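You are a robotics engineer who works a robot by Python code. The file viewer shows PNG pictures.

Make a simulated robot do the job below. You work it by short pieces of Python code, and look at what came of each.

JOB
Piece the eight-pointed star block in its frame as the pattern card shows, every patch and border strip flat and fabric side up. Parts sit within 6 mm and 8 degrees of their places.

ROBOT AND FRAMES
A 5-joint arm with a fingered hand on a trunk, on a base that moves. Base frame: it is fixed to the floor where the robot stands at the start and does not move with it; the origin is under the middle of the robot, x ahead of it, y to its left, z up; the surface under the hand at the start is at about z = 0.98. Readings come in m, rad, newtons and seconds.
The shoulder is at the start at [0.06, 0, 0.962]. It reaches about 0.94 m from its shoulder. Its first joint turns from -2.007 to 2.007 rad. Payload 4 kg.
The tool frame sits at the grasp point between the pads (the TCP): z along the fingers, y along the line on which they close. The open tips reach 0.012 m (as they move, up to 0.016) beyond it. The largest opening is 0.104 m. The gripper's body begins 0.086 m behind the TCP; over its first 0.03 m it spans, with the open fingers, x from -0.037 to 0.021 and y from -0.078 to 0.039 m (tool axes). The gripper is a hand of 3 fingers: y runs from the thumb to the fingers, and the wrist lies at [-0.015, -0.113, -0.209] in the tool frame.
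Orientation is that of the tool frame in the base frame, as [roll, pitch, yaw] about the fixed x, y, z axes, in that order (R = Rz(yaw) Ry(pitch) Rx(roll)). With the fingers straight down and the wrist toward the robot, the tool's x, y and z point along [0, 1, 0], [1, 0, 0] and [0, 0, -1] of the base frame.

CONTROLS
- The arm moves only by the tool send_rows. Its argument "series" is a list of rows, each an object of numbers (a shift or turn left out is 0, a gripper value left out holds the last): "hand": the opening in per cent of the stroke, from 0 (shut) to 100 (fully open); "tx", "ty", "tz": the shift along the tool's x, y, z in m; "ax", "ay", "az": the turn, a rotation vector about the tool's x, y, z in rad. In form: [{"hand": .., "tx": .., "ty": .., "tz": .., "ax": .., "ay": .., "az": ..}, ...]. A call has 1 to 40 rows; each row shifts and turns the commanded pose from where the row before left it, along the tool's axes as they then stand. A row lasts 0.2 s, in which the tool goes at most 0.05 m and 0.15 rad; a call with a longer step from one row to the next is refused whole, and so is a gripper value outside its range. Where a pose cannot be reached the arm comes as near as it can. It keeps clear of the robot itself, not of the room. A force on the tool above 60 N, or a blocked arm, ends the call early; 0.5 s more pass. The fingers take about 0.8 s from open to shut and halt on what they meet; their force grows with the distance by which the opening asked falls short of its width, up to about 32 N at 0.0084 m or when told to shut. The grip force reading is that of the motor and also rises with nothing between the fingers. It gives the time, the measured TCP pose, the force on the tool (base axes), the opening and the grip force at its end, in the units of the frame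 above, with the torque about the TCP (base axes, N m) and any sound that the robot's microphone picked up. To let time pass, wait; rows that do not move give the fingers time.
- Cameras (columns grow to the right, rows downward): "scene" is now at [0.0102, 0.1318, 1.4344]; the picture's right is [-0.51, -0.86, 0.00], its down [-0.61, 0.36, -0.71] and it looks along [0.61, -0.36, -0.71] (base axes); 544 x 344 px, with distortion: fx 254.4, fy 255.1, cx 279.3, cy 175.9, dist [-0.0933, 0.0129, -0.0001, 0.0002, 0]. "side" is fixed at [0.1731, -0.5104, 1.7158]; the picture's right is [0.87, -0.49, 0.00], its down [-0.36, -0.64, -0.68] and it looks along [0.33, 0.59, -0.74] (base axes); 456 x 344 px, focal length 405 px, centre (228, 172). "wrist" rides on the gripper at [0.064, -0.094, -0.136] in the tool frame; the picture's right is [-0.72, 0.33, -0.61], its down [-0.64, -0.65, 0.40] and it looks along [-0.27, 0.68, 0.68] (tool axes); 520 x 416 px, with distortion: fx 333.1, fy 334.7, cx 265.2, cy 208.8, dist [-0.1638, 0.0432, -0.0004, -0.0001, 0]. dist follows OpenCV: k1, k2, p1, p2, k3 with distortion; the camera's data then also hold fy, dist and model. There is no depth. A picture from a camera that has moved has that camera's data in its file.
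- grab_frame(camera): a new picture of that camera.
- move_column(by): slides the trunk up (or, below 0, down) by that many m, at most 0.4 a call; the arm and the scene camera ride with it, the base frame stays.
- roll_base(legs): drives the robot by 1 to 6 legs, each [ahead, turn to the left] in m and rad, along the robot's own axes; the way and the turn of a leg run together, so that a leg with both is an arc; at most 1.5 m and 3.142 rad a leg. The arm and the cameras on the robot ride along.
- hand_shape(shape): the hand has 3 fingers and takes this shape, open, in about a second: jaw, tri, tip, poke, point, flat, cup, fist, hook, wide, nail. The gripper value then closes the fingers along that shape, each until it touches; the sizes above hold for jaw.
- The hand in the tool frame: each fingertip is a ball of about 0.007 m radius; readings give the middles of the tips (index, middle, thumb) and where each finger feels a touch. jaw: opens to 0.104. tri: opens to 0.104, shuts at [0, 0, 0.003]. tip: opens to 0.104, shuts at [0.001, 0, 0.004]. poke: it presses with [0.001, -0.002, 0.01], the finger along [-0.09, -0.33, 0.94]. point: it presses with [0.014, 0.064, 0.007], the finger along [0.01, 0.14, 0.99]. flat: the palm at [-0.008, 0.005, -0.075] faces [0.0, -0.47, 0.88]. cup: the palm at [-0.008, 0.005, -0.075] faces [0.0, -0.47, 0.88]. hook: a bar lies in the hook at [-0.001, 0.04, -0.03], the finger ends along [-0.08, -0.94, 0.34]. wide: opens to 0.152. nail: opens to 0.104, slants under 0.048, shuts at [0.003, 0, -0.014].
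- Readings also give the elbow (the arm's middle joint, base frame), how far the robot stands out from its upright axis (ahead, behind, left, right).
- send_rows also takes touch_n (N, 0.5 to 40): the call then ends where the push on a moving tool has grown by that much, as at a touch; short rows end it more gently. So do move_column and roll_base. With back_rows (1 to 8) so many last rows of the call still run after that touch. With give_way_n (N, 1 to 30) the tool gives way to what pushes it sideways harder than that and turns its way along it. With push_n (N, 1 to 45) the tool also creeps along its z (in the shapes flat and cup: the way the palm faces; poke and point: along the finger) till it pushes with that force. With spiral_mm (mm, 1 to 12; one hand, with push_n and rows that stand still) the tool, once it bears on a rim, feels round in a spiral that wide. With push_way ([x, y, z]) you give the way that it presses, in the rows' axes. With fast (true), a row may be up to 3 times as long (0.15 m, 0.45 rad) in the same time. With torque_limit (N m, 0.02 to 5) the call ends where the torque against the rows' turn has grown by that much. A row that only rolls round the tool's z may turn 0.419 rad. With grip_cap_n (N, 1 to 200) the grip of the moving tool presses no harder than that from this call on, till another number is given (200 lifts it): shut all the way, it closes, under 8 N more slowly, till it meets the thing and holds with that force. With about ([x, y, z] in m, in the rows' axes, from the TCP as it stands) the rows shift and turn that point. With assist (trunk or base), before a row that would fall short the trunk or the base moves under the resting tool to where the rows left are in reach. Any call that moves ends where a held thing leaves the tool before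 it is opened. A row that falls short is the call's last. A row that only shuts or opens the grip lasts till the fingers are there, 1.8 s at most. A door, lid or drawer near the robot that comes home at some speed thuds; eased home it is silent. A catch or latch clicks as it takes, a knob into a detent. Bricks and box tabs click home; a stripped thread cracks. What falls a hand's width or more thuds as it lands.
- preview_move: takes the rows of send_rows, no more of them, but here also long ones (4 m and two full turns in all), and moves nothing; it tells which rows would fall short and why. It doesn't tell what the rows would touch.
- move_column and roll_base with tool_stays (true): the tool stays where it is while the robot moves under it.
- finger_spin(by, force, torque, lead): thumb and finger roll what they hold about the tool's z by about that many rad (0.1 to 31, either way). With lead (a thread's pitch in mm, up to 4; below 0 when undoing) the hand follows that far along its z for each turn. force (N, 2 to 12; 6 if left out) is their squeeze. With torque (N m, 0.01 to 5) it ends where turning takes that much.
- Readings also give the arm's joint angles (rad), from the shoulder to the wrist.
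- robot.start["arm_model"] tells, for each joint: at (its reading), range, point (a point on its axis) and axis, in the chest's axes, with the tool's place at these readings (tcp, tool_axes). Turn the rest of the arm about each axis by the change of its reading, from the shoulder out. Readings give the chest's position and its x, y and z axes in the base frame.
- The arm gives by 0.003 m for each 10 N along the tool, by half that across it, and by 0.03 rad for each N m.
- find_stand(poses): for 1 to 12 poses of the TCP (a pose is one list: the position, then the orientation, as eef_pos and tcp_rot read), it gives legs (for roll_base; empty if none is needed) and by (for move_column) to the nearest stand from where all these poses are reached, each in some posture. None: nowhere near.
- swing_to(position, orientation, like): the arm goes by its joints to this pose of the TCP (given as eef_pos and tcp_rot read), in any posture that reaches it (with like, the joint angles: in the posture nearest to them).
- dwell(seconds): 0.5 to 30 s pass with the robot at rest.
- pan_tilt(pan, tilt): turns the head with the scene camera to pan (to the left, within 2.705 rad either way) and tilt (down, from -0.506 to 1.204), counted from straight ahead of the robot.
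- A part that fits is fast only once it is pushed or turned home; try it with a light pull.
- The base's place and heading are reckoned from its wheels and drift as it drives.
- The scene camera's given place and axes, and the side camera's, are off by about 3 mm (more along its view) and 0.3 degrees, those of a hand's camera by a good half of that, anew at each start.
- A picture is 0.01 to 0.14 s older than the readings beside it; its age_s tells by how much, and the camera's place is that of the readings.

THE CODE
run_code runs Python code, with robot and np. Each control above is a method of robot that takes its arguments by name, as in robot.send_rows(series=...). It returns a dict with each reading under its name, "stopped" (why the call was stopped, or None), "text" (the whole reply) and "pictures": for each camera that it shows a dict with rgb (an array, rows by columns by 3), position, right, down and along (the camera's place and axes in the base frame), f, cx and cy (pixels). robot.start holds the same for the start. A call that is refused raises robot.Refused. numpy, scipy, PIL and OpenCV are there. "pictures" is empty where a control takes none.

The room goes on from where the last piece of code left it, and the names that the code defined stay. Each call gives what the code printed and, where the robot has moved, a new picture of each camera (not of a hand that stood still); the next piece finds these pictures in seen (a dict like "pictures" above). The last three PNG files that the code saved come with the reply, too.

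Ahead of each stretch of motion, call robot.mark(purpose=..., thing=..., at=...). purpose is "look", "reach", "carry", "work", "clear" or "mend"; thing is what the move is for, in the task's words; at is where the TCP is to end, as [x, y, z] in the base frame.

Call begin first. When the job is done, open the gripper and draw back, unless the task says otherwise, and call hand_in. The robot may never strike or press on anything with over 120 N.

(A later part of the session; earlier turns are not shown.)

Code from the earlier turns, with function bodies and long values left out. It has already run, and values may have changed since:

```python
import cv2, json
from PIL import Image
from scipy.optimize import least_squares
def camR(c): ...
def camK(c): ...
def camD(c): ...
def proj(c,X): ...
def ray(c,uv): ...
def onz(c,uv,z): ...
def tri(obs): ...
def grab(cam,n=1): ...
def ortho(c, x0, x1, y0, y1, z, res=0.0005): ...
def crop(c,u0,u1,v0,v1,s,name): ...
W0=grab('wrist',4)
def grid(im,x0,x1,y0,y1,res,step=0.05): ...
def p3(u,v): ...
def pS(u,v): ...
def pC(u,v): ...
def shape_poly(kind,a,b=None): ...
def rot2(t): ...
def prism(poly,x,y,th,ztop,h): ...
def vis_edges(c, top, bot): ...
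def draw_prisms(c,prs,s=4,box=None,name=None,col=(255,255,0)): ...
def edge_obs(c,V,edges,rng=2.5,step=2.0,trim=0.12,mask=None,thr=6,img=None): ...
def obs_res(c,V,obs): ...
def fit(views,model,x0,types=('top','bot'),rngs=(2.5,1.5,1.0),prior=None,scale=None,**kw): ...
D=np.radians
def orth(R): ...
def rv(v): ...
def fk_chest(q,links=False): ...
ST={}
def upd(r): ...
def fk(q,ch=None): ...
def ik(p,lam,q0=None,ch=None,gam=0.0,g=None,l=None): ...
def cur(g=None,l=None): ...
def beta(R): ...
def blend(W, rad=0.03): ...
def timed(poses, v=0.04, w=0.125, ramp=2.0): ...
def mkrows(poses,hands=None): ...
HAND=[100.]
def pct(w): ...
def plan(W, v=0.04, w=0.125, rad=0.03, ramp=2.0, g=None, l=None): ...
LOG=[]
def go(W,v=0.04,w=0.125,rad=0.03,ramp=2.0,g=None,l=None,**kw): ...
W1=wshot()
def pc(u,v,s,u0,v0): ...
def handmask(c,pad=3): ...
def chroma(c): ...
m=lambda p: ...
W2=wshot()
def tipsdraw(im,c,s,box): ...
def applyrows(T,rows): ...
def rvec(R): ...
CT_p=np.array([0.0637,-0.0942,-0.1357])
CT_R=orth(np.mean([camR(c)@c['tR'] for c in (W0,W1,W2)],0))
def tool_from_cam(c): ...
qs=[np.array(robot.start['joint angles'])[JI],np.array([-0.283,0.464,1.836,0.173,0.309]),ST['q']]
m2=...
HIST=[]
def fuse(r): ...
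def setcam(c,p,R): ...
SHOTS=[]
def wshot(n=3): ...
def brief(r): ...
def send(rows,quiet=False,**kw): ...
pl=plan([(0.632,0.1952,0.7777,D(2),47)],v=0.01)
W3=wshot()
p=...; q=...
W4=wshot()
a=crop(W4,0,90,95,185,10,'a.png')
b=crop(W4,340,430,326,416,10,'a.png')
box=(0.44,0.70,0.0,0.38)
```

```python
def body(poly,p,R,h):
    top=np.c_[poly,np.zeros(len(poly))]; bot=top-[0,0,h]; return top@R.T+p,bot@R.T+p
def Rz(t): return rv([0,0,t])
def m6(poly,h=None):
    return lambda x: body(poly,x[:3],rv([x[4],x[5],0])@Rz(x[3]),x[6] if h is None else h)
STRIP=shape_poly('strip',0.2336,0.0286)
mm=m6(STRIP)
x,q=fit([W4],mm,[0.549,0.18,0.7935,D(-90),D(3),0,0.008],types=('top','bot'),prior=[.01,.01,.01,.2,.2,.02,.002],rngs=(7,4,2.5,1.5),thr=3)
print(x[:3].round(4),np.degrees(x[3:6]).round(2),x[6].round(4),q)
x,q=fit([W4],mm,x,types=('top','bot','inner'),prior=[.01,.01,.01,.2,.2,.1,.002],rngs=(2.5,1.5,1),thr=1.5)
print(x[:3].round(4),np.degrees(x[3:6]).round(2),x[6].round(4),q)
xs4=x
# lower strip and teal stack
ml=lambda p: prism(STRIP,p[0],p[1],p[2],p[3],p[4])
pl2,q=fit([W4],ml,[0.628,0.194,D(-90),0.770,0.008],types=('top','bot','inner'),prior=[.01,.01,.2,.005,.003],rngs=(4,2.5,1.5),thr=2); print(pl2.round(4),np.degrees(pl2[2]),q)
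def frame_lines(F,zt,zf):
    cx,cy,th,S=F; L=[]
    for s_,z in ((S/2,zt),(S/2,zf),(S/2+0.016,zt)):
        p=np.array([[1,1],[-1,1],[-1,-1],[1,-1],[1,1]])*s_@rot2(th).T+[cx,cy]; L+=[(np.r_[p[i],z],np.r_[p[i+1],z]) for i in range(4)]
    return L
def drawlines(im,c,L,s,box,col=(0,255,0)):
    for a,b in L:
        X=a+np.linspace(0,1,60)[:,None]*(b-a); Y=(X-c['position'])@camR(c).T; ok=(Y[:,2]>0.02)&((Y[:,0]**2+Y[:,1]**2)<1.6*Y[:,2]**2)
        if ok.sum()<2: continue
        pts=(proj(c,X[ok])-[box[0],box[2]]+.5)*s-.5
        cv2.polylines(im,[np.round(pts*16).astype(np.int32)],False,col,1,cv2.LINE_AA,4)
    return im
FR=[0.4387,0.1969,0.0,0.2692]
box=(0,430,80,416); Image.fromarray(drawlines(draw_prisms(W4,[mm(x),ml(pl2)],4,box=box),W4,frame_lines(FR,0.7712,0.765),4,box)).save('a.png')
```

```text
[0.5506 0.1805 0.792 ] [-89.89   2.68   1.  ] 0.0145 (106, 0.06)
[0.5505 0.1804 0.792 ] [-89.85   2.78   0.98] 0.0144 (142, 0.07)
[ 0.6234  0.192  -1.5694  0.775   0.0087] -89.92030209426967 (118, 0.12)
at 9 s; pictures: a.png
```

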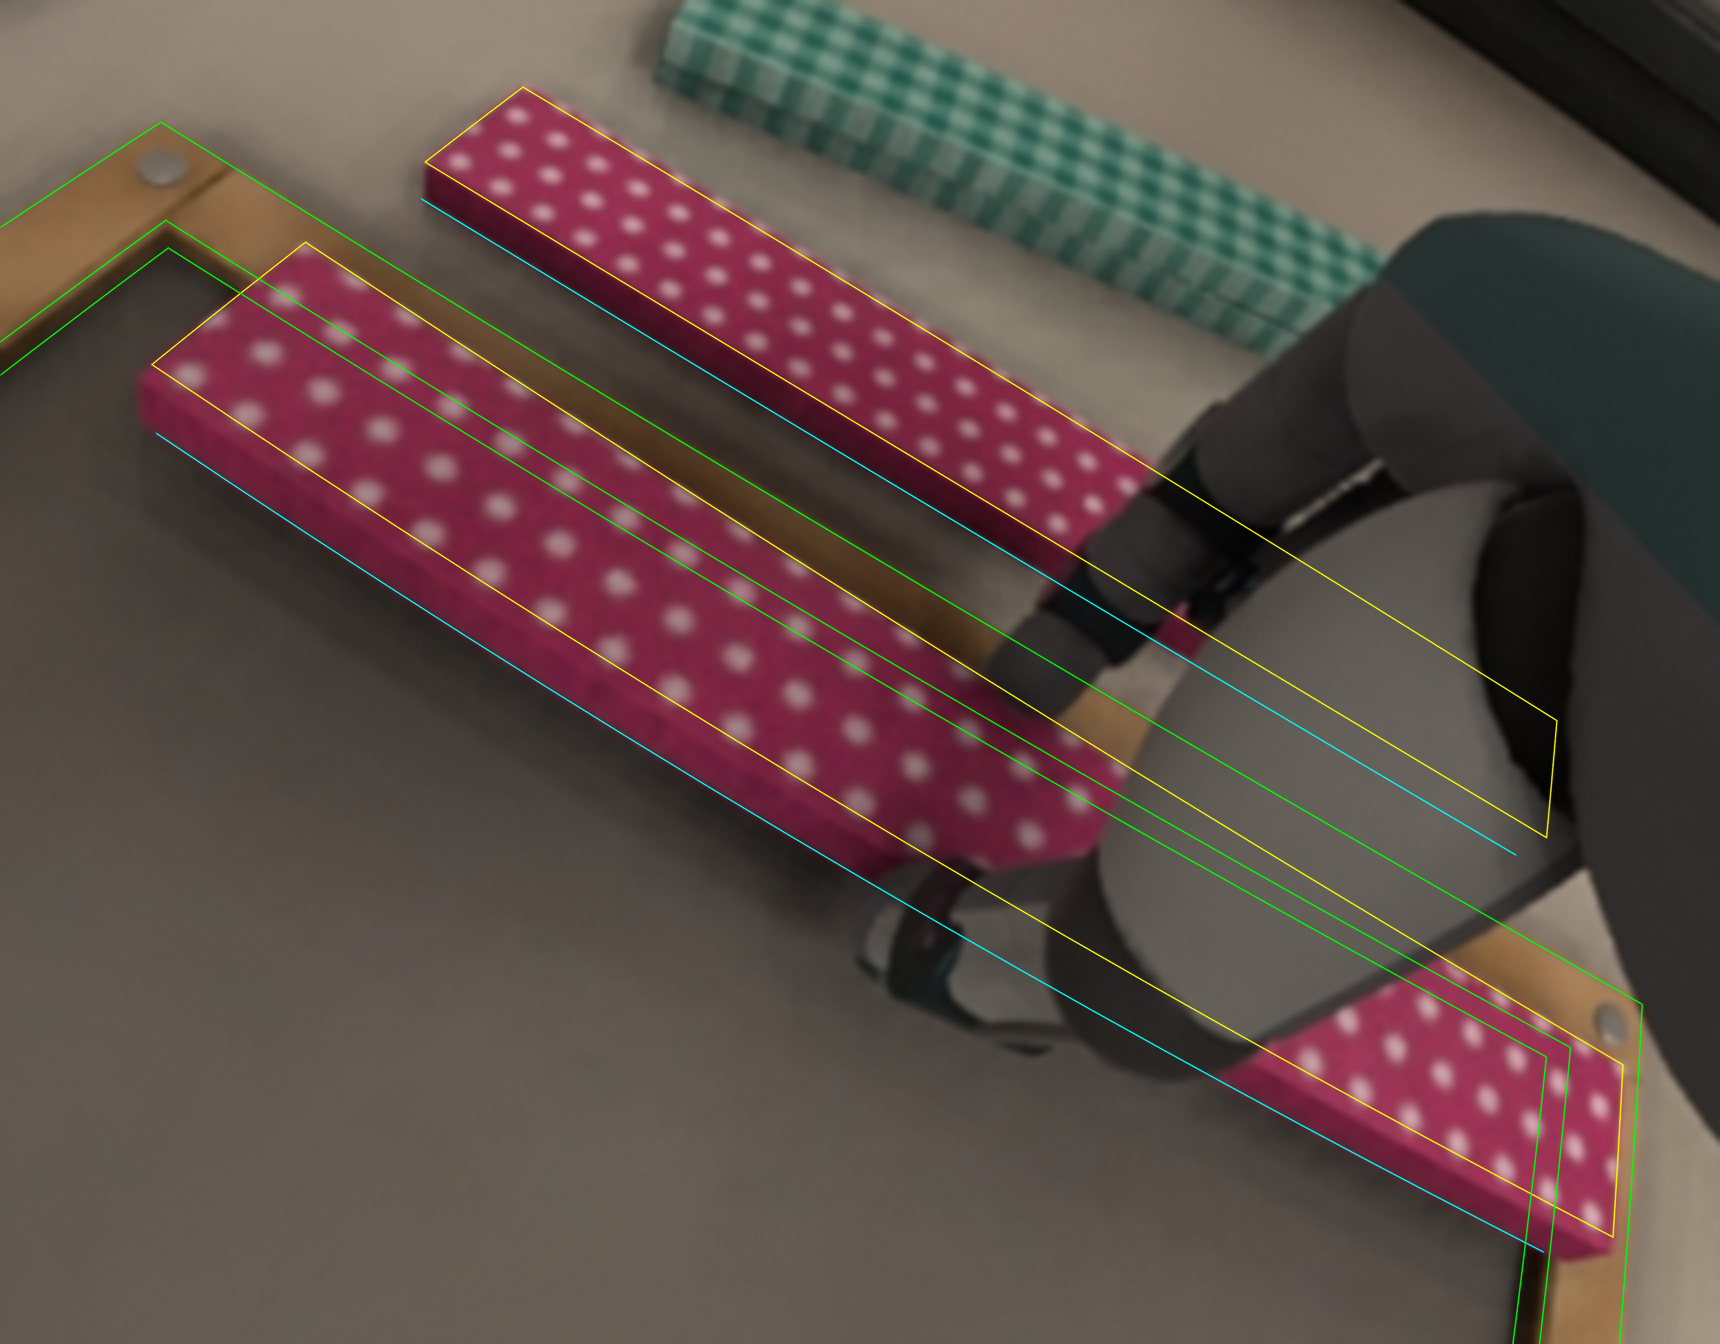

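```python
pts=np.array([pc(762,455,10,0,95),pc(343,800,10,0,95),pc(632,665,10,340,326),pc(672,205,10,340,326),pc(520,697,10,340,326),pc(140,421,4,0,80)])
def f(x):
    top,bot=body(shape_poly('strip',0.2336,x[7]),x[:3],rv([x[4],x[5],0])@Rz(x[3]),x[6])
    return (proj(W4,[top[1],top[2],top[3],top[0],bot[3],bot[2]])-pts).ravel()
s=least_squares(f,np.r_[xs4,0.03],x_scale='jac'); x=s.x; print(x[:3].round(4),np.degrees(x[3:6]).round(2),x[6:].round(4),s.fun.round(2))
def opened(c,k=11):
    return cv2.morphologyEx(c['rgb'],cv2.MORPH_OPEN,cv2.getStructuringElement(cv2.MORPH_ELLIPSE,(k,k))).astype(float)
mw=lambda x: body(shape_poly('strip',0.2336,x[7]),x[:3],rv([x[4],x[5],0])@Rz(x[3]),x[6])
x2,q=fit([W4],mw,x,types=('top','bot','inner'),prior=[.01,.01,.01,.2,.2,.1,.002,.003],rngs=(1.5,1),thr=1.0,img=opened(W4))
print(x2[:3].round(4),np.degrees(x2[3:6]).round(2),x2[6:].round(4),q)
ml=lambda p: prism(shape_poly('strip',0.2336,p[5]),p[0],p[1],p[2],p[3],p[4])
pl2,q=fit([W4],ml,[0.628,0.194,D(-90),0.7697,0.008,0.031],types=('top','bot','inner'),prior=[.01,.01,.2,.0003,.003,.003],rngs=(3,1.5,1),thr=2,img=opened(W4,7)); print(pl2.round(4),np.degrees(pl2[2]),q)
box=(0,430,80,416); Image.fromarray(draw_prisms(W4,[mw(x2),ml(pl2)],4,box=box)).save('a.png')
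```

```text
[0.549  0.1802 0.7924] [-89.8    2.73  -0.39] [0.0091 0.0308] [-0.27 -0.05 -0.05 -0.23  0.14  0.75 -0.36 -0.22  0.17 -0.49  0.33  0.23]
[0.5491 0.1803 0.7921] [-89.76   2.84   1.26] [0.0086 0.0319] (152, 0.11)
[ 0.6286  0.1951 -1.5688  0.7697  0.0088  0.0296] -89.88624516330606 (123, 0.09)
at 9 s; pictures: a.png
```

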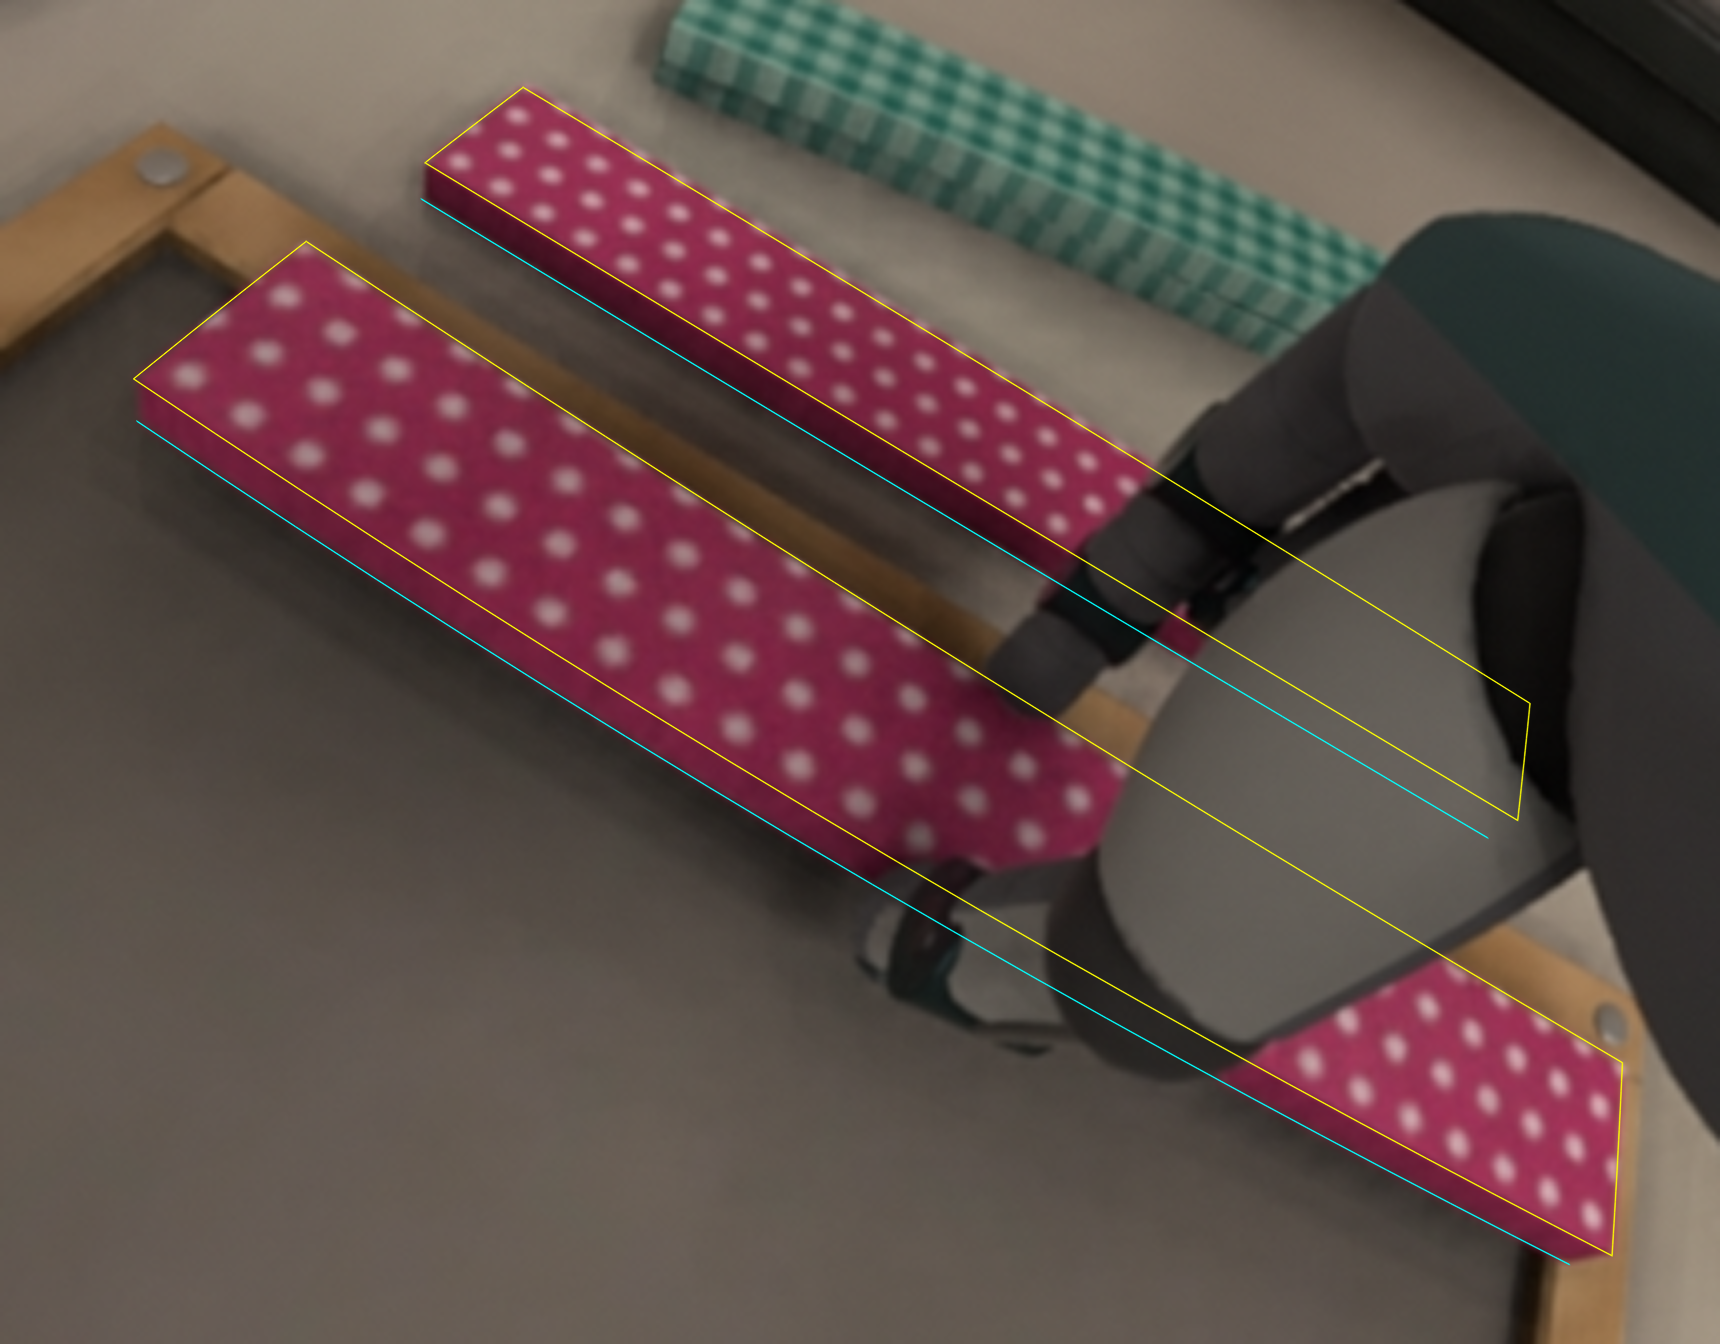

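```python
G=np.array([0.0,-0.0004,0.003]); TH=0.009
STRIP=shape_poly('strip',0.2336,0.031)
def endpose(rows): return applyrows((ST['p'],ST['R']),rows)
def lin(R,d,n,**kw):
    t=R.T@np.array(d,float)/n; return [dict(tx=float(t[0]),ty=float(t[1]),tz=float(t[2]),**kw) for i in range(n)]
c0=cur(); d=np.array([0.557,0.1802])-[0.549,0.1802]
pl=plan([(c0[0]+d[0],c0[1]+d[1],c0[2]-0.003,c0[3]-D(0.2)),(c0[0]+d[0],c0[1]+d[1],0.7835,c0[3]-D(0.2))],v=0.005,rad=0.004)
rows=pl['rows']+lin(endpose(pl['rows'])[1],[0,0,-0.008],8)
r=send(rows,touch_n=2.5); print(r['text'].split('\n')[0])
W5=wshot()
x5,q=fit([W5],m6(STRIP,TH),np.r_[cur()[:3]-[0,0,0.001],D(-90),D(1),0],types=('top','bot'),prior=[.01,.01,.01,.2,.2,.01],rngs=(7,4,2.5,1.5),thr=3)
print(x5[:3].round(4),np.degrees(x5[3:6]).round(2),q)
box=(0,450,80,416); Image.fromarray(drawlines(draw_prisms(W5,[m6(STRIP,TH)(x5)],3,box=box),W5,frame_lines(FR,0.7712,0.765),3,box)).save('a.png')
```

```text
t=10.7 stop=stopped in row 6: the force on the tool changed by as much as was asked; the commanded pose now lies on the row's line, as far along as the tool got G=[0.5566 0.1791 0.7844] lam=-0.97 gam=0.05 beta=14.0 F=[-1.2, 0.1, 1.4] gap=0.0191 gf=4.2 idx=[0.0014 0.0134 0.0032] th=[ 0.0006 -0.0156  0.0029] chestz=0.9626
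    {'touch': [[-0.0022, 0.0137, 0.0104], None, [-0.004, -0.0174, 0.01]], 'stopped in row 6': "the force on the tool changed by as much as was asked; the commanded pose now lies on the row's line, as far along as the tool got"}
t: 10.7
[0.5615 0.1861 0.7734] [-91.94  -2.82   0.17] (101, 0.19)
at 11 s; pictures: scene, wrist, side, a.png
```

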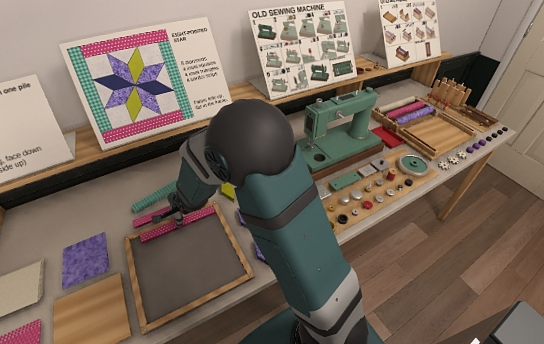

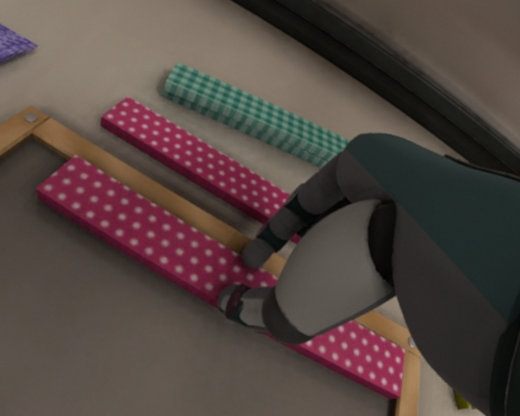

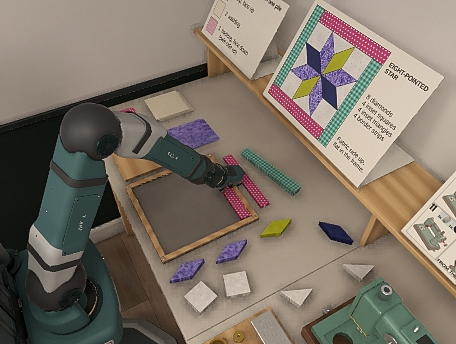

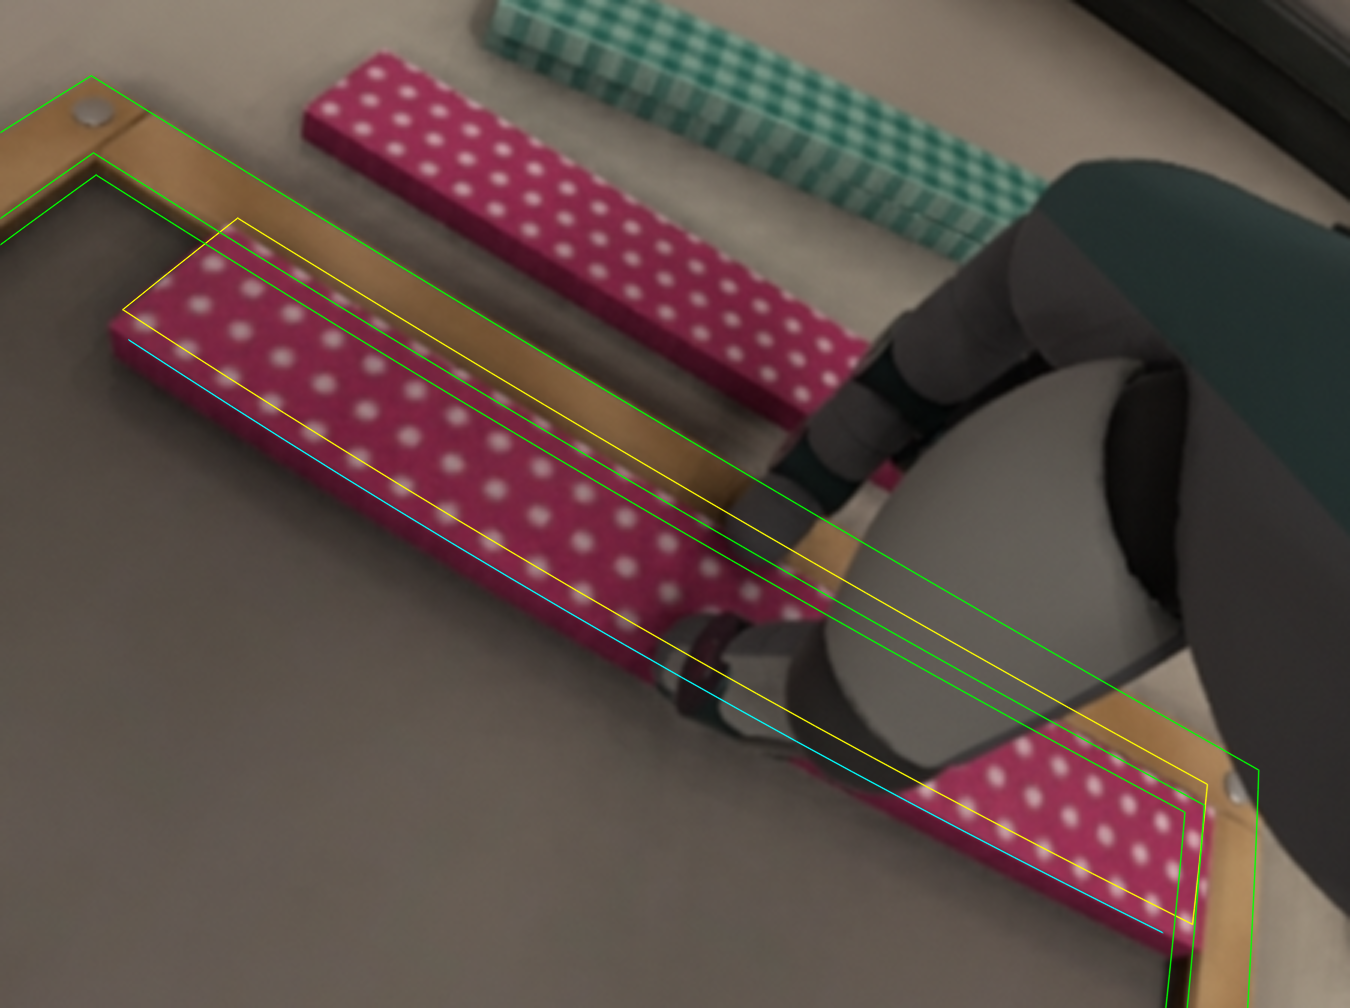

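```python
x5,q=fit([W5],m6(STRIP,TH),np.r_[0.556,0.179,0.776,D(-90),D(0),0],types=('top','bot'),prior=[.01,.01,.01,.2,.2,.01],rngs=(4,2.5,1.5),thr=3,img=opened(W5))
print(x5[:3].round(4),np.degrees(x5[3:6]).round(2),q)
box=(0,450,80,416); Image.fromarray(drawlines(draw_prisms(W5,[m6(STRIP,TH)(x5)],3,box=box),W5,frame_lines(FR,0.7712,0.765),3,box)).save('a.png')
a=crop(W5,10,110,120,220,9,'b.png'); b=crop(W5,335,435,316,416,9,'b.png'); Image.fromarray(np.hstack([a,b])).save('b.png')
print(LOG[-1])
```

```text
[0.5556 0.18   0.7767] [-9.02e+01  8.00e-01 -7.00e-02] (115, 0.09)
t: 10.7
eef_pos: [0.5568, 0.1782, 0.7873]
tcp_rot: [3.14, -0.245, 1.556]
force: [-1.2, 0.1, 1.4]
wrist_torque: [0.01, 0.01, -0.02]
finger_gap: 0.0191
gripper_force: 4.2
shape: tip
fingertips: [[0.0014, 0.0134, 0.0032], [-0.009, -0.0033, -0.0565], [0.0006, -0.0156, 0.0029]]
touch: [[-0.0022, 0.0137, 0.0104], -, [-0.004, -0.0174, 0.01]]
joint angles: [-0.293, 0.408, 0.0, 2.136, 0.0, -0.087, 0.393]
elbow: [0.2221, 0.0483, 1.2623]
joints allow a turn about the tool's z of: [0.0, 0.0]
trunk travel left (down, up): [-0.475, 0.515]
robot x, y, heading: [-0.0031, 0.0025, 0.001]
stands out: [0.599, 0.286, 0.326, 0.326]
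chest position: [0.0001, -0.0001, 0.9626]
chest axes: [[1.0, 0.0, 0.0001], [0.0, 1.0, -0.0001], [-0.0001, 0.0001, 1.0]]
head pan, tilt: [-0.531, 0.785]
stopped in row 6: the force on the tool changed by as much as was asked; the commanded pose now lies on the row's line, as far along as the tool got
at 11 s; pictures: a.png, b.png
```

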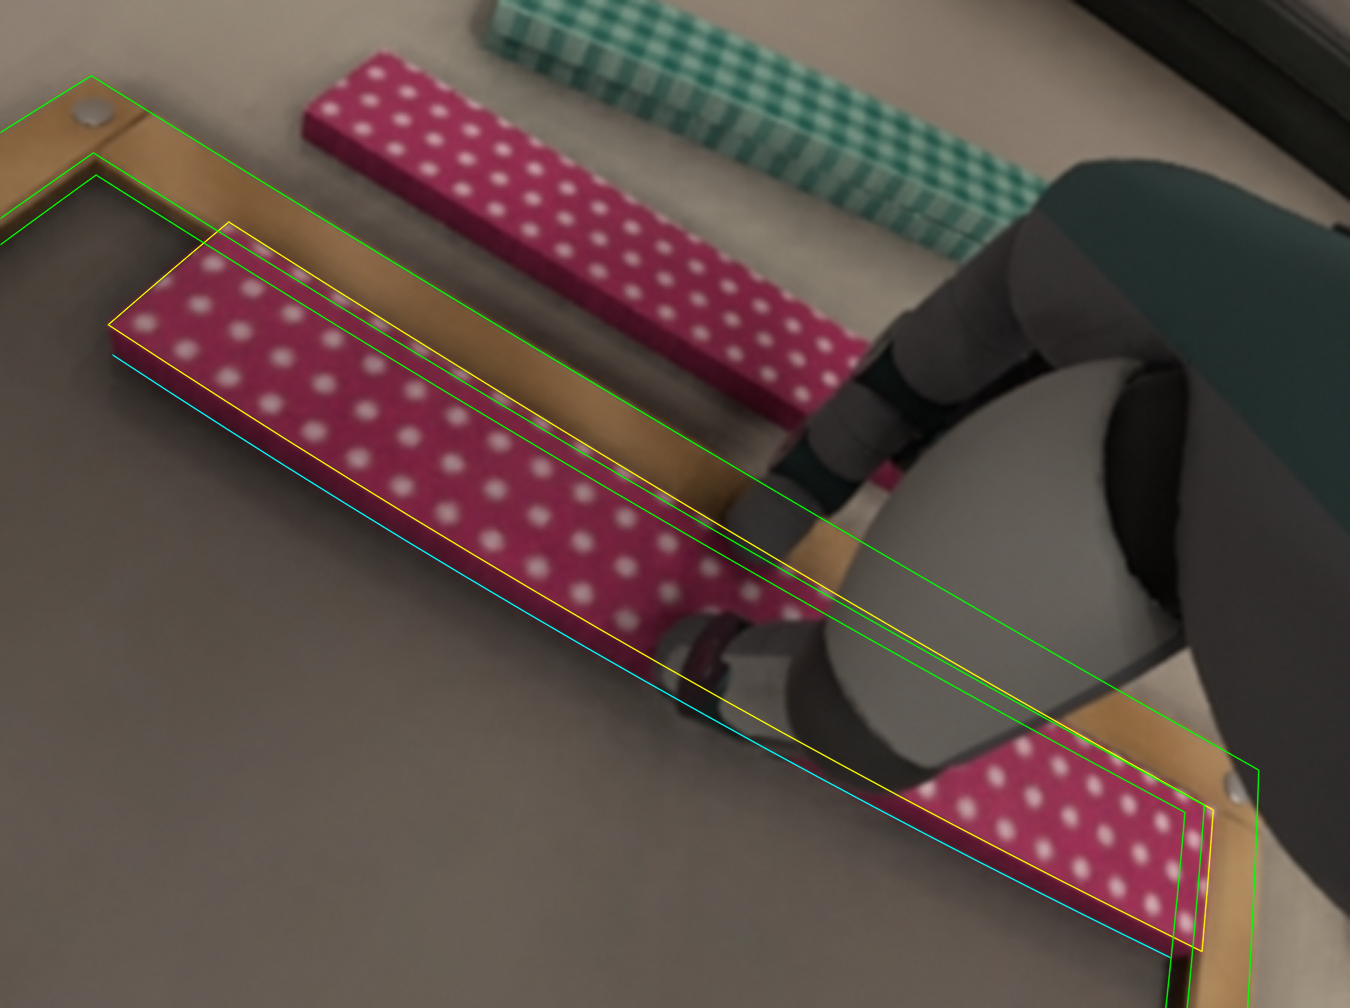

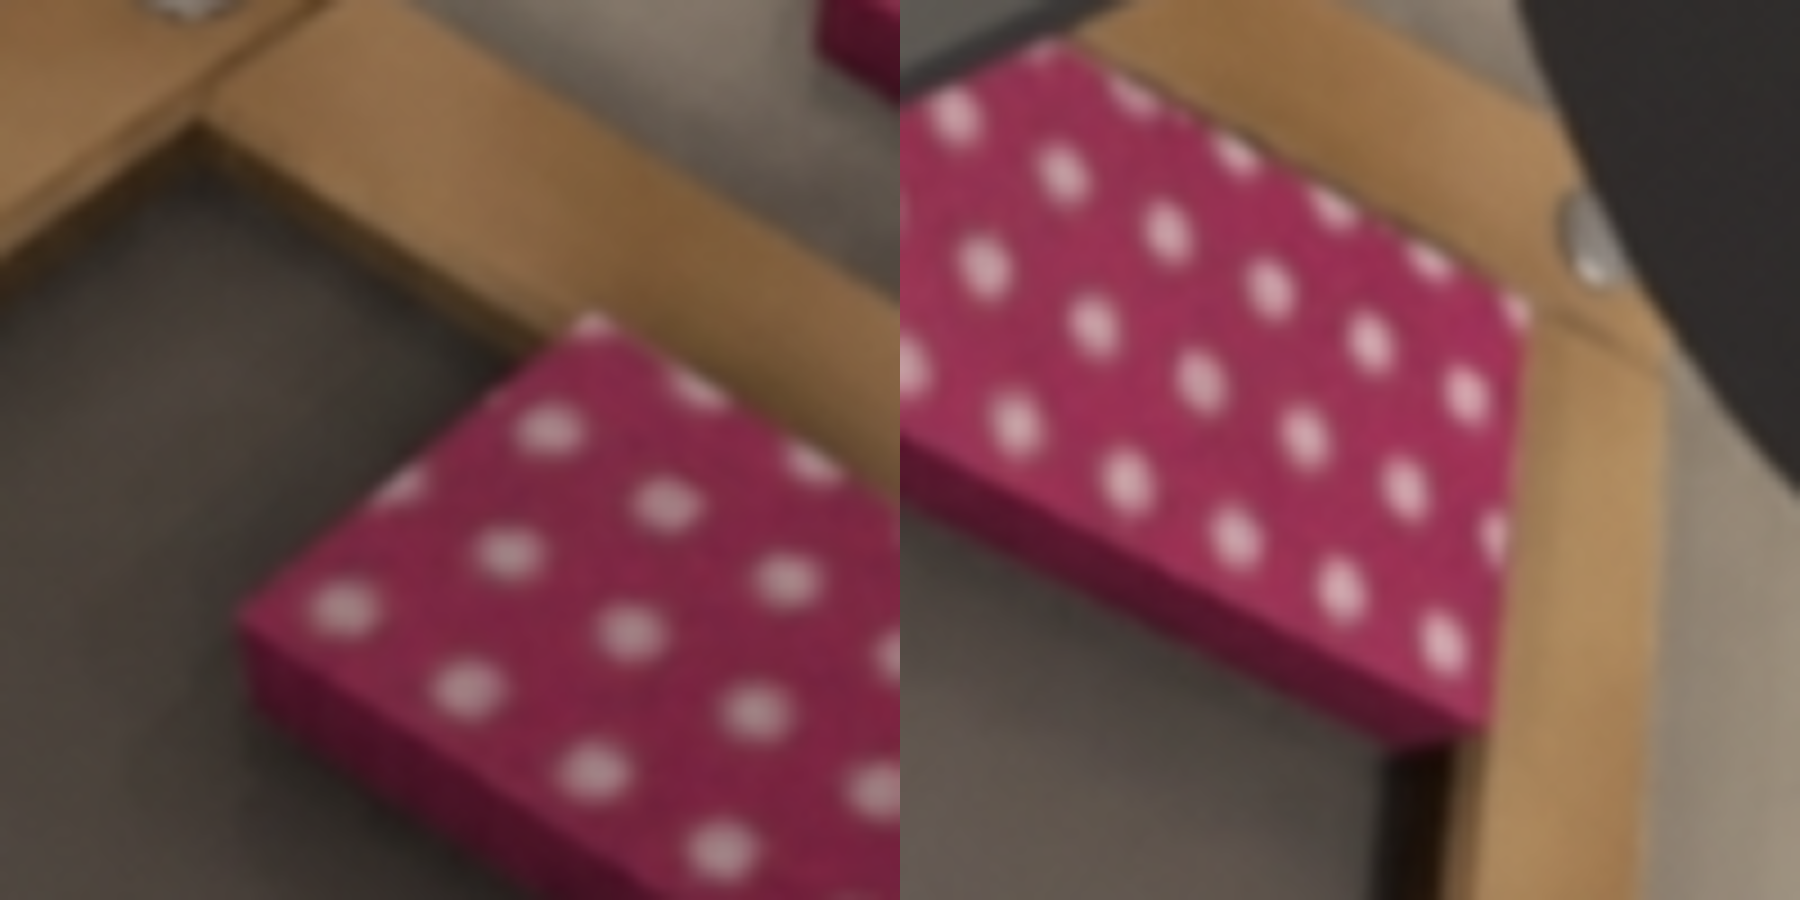

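```python
def plan(W,v=0.04,w=0.125,rad=0.03,ramp=2.0,g=None,l=None):
    # W: list of (x,y,z,lam[,hand[,gam]]); a hand value is sent once, as the leg to its waypoint begins
    c0=cur(g,l); pts=[np.r_[c0,0]]; hv={}
    for i,x in enumerate(W):
        if len(x)>4 and x[4] is not None: hv[i]=x[4]
        lam=pts[-1][3]+(x[3]-pts[-1][3]+np.pi)%(2*np.pi)-np.pi
        pts.append(np.r_[x[:3],lam,x[5] if len(x)>5 else 0,i+1])
    P_=blend(pts,rad)
    idx=np.unique(np.r_[np.arange(0,len(P_),3),len(P_)-1]); P_=P_[idx]
    q=ST['q']; Qs=[]
    for x in P_:
        q,e=ik(x[:3],x[3],q,gam=x[4],g=g,l=l); assert e<2e-3,('unreachable',x,e,q); Qs.append(q)
    Qs=np.array(Qs); fi=timed([fk(q) for q in Qs],v,w,ramp)
    ar=np.arange(len(Qs)); Qr=np.array([np.interp(fi,ar,Qs[:,k]) for k in range(5)]).T
    us=np.interp(fi,ar,P_[:,5]); hs=[None]*len(fi)
    for i,h in hv.items(): hs[int(np.argmax(us>i+1e-6))]=h
    rows=mkrows([(ST['p'],ST['R'])]+[fk(q) for q in Qr],hs)
    return dict(rows=rows,Q=Qr)
robot.mark(purpose='clear',thing='pink border strip',at=[0.557,0.179,0.80])
c0=cur()
pl=plan([(c0[0],c0[1],0.806,c0[3],16),(0.6286,0.195,0.806,D(0.1),41),(0.6286,0.195,0.79,D(0.1))],v=0.025,rad=0.015)
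send(pl['rows'][:2],quiet=True) if False else None
robot.mark(purpose='reach',thing='second pink border strip',at=[0.6286,0.195,0.77])
r=send(pl['rows'])
W6=wshot()
mf=lambda poly,z,h=TH: (lambda p: prism(poly,p[0],p[1],p[2],z,h))
ms=lambda p: prism(STRIP,p[0],p[1],p[2],p[3],TH)
p6,q=fit([W6],ms,[0.6286,0.195,D(-89.9),0.7697],prior=[.01,.01,.2,.005],rngs=(4,2.5,1.5),thr=3); print(p6.round(4),np.degrees(p6[2]),q)
box=(0,450,80,416); Image.fromarray(tipsdraw(drawlines(draw_prisms(W6,[ms(p6),ms([0.5556,0.18,D(-90.2),0.7767])],3,box=box),W6,frame_lines(FR,0.7712,0.765),3,box),W6,3,box)).save('a.png')
```

```text
t=12.6 stop=None G=[0.6279 0.1947 0.7903] lam=-0.39 gam=-0.14 beta=13.1 F=[0.3, -1.0, -0.8] gap=0.0426 gf=0.1 idx=[-0.0001  0.0283  0.0039] th=[ 0.     -0.0293  0.0035] chestz=0.9626
[ 0.6299  0.196  -1.5707  0.7682] -89.99215411755843 (114, 0.09)
at 13 s; pictures: scene, wrist, side, a.png
```

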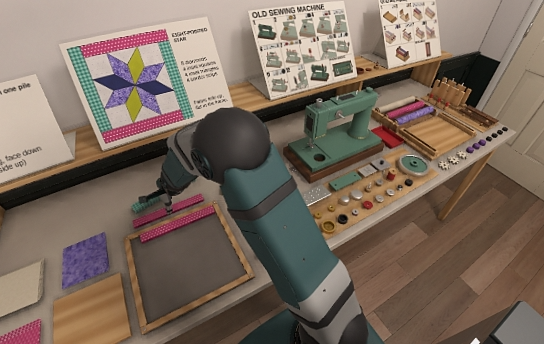

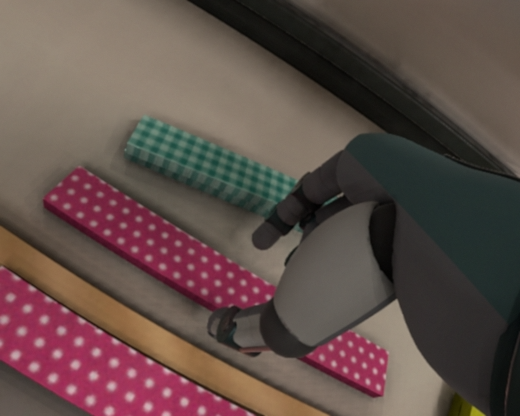

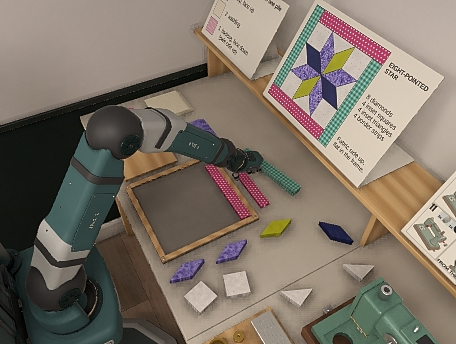

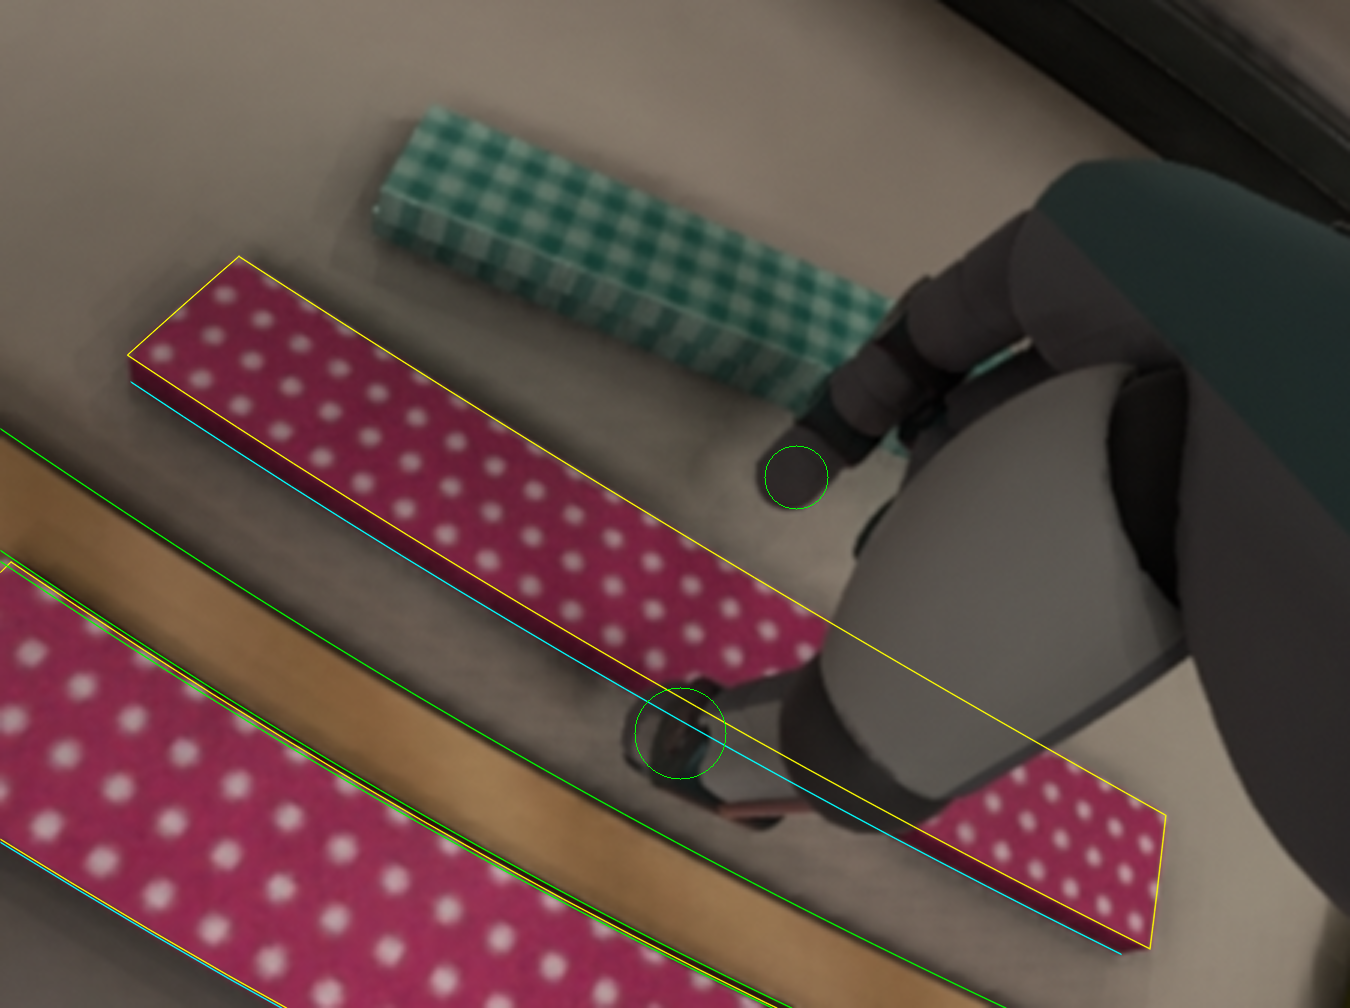

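```python
pl=plan([(0.6299,0.196,0.7715,D(0.0))],v=0.005,ramp=1)
r=send(pl['rows']+lin(endpose(pl['rows'])[1],[0,0,-0.009],9),touch_n=2.0)
W7=wshot()
p7,q=fit([W7],ms,p6,prior=[.01,.01,.2,.005],rngs=(4,2.5,1.5),thr=3); print(p7.round(4),np.degrees(p7[2]),q)
box=(170,330,190,360); Image.fromarray(tipsdraw(draw_prisms(W7,[ms(p7)],6,box=box),W7,6,box)).save('a.png')
for h in HIST: print([np.round((h[k][0]-h['fk'][0])*1000,1).tolist() for k in('eef','cam')])
```

```text
t=15.0 stop=stopped in row 10: the force on the tool changed by as much as was asked; the commanded pose now lies on the row's line, as far along as the tool got G=[0.6311 0.1962 0.7701] lam=0.32 gam=-0.10 beta=12.6 F=[0.3, 0.5, 1.6] gap=0.0427 gf=0.0 idx=[-0.0001  0.0283  0.0039] th=[ 0.     -0.0293  0.0035] chestz=0.9626
    {'touch': [None, None, [-0.0053, -0.0315, 0.0121]], 'stopped in row 10': "the force on the tool changed by as much as was asked; the commanded pose now lies on the row's line, as far along as the tool got"}
[ 0.6309  0.1961 -1.5699  0.7688] -89.94832914588707 (115, 0.09)
[[0.4, 1.1, -1.4], [-0.6, -0.2, -0.9]]
[[0.1, -0.4, -2.2], [-0.8, -0.9, -1.5]]
[[0.9, 0.2, -1.1], [-0.7, -0.9, -2.3]]
[[-0.4, -0.2, -0.8], [-0.1, 0.0, -1.4]]
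[[0.1, 1.3, -1.2], [-1.3, 0.1, -1.3]]
[[0.0, 0.8, -0.2], [-0.1, 0.1, -0.7]]
at 15 s; pictures: scene, wrist, side, a.png
```

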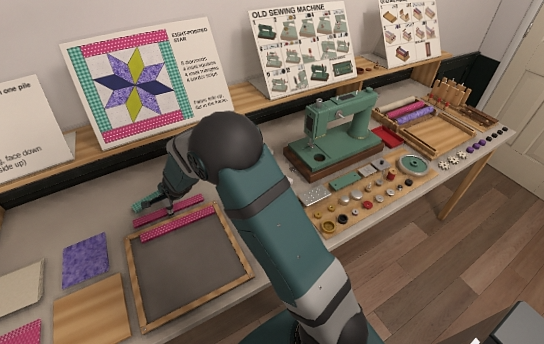

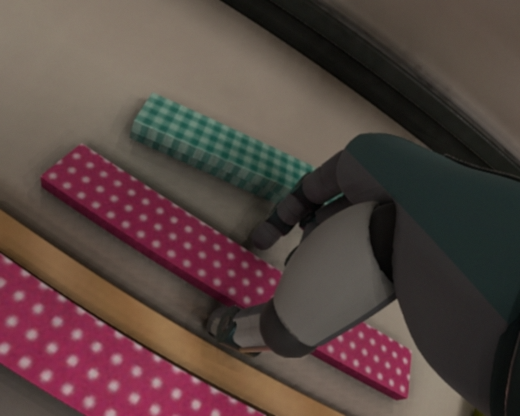

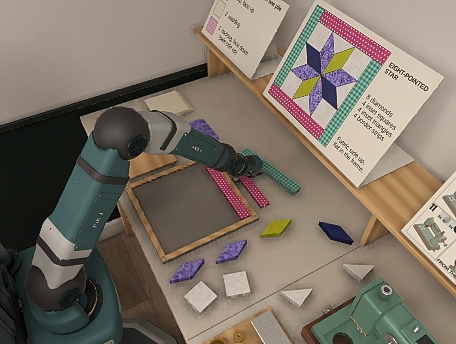

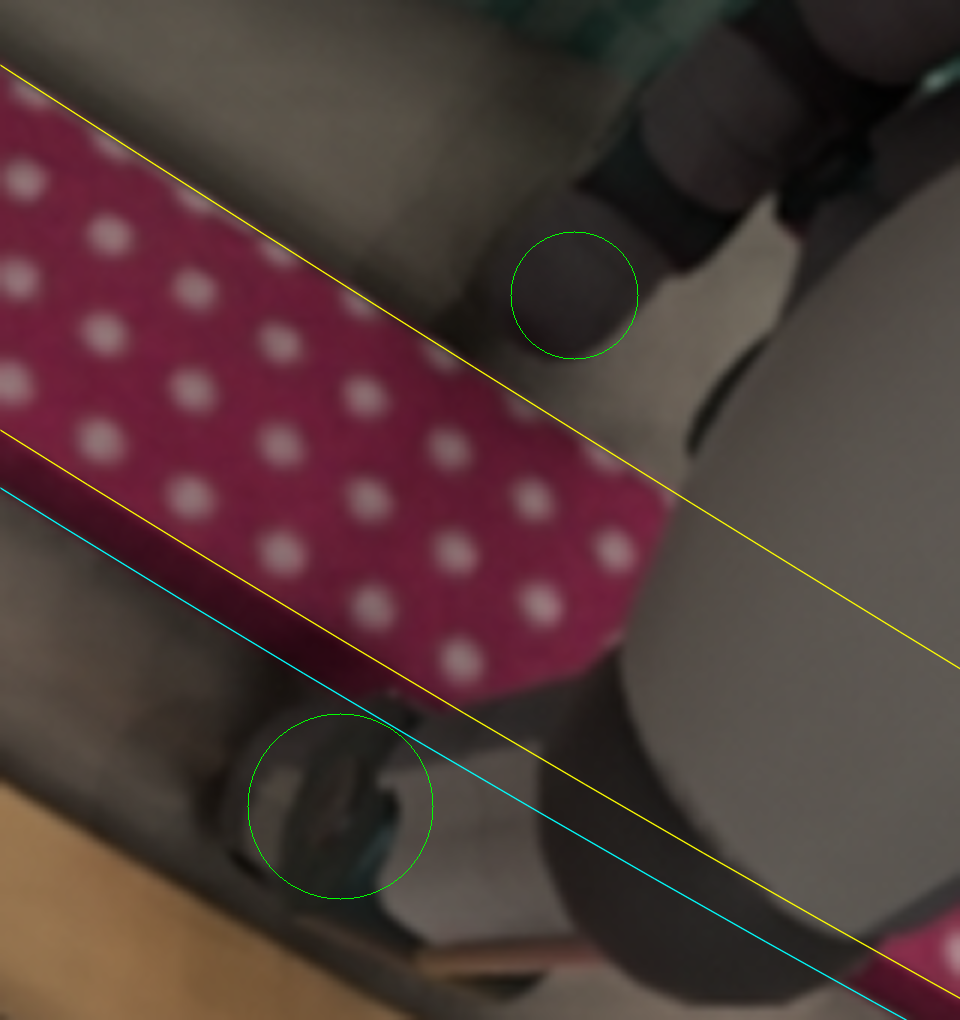

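```python
ZT=0.760; ZF=0.766
r=send([{'hand':0}],grip_cap_n=6)
W8=wshot()
def fit6(c,poly,x0,rngs=(4,2.5,1.5),types=('top','bot'),prior=[.01,.01,.01,.2,.2,.02],**kw):
    x,q=fit([c],m6(poly,TH),x0,types=types,prior=prior,rngs=rngs,**{'thr':3,**kw})
    R=rv([x[4],x[5],0])@Rz(x[3]); pin=c['tR'].T@(x[:3]-c['tp']); Rin=c['tR'].T@R
    print('pose',x[:3].round(4),np.degrees(x[3:6]).round(2),q,'in tool',(pin*1000).round(1))
    return x,(pin,Rin)
def pose6(p,R):
    n=R[:,2]; ax=np.cross([0,0,1.],n); s_=np.linalg.norm(ax); w=ax/s_*np.arctan2(s_,n[2]) if s_>1e-9 else np.zeros(3)
    R0=rv(w).T@R; return np.r_[p,np.arctan2(R0[1,0],R0[0,0]),w[:2]]
def held6(c,H): return pose6(c['tp']+c['tR']@H[0],c['tR']@H[1])
x8,H=fit6(W8,STRIP,np.r_[p7[0],p7[1],0.769,p7[2],0,0],prior=[.01,.01,.01,.2,.003,.003])
robot.mark(purpose='carry',thing='second pink border strip',at=[0.322,0.213,0.783])
c0=cur()
r=go([(c0[0],c0[1],0.81,c0[3]),(0.33,0.196,0.85,D(0)),(0.328,0.194,0.83,D(0))],v=0.035,rad=[0.02,0.015])
W9=wshot()
x9,H9=fit6(W9,STRIP,held6(W9,H))
box=(0,450,60,416); Image.fromarray(tipsdraw(drawlines(draw_prisms(W9,[m6(STRIP,TH)(x9)],3,box=box),W9,frame_lines(FR,0.7712,0.765),3,box),W9,3,box)).save('a.png')
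```

```text
t=15.9 stop=None G=[0.6311 0.1962 0.7703] lam=0.33 gam=-0.07 beta=12.6 F=[0.4, 0.0, 1.5] gap=0.0256 gf=5.3 idx=[-0.0003  0.0208  0.005 ] th=[-0.0007 -0.0236  0.0027] chestz=0.9626
    {'mean force': [0.13, -0.13, 0.61], 'touch': [[0.001, 0.0149, 0.0044], None, [-0.0022, -0.0193, 0.0071]]}
pose [0.6316 0.196  0.7688] [-8.986e+01  1.100e-01 -5.000e-02] (110, 0.06) in tool [-0.6  0.1  4.4]
Traceback (most recent call last):
  File "code21", line 17, in <module>
    r=go([(c0[0],c0[1],0.81,c0[3]),(0.33,0.196,0.85,D(0)),(0.328,0.194,0.83,D(0))],v=0.035,rad=[0.02,0.015])
  File "code7", line 79, in go
    def go(W,v=0.04,w=0.125,rad=0.03,ramp=2.0,g=None,l=None,**kw): return send(plan(W,v,w,rad,ramp,g,l)['rows'],**kw)
                                                                               ~~~~^^^^^^^^^^^^^^^^^^^^
  File "code19", line 13, in plan
    q,e=ik(x[:3],x[3],q,gam=x[4],g=g,l=l); assert e<2e-3,('unreachable',x,e,q); Qs.append(q)
                                                  ^^^^^^
AssertionError: ('unreachable', array([4.06037719e-01, 1.96061442e-01, 8.39897800e-01, 1.46294189e-03,
       0.00000000e+00, 1.74744500e+00]), np.float64(0.007916401979264744), array([-0.43398141, -0.03783501,  2.56563   , -0.1031904 ,  0.54875427]))
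at 16 s; pictures: scene, wrist, side
```

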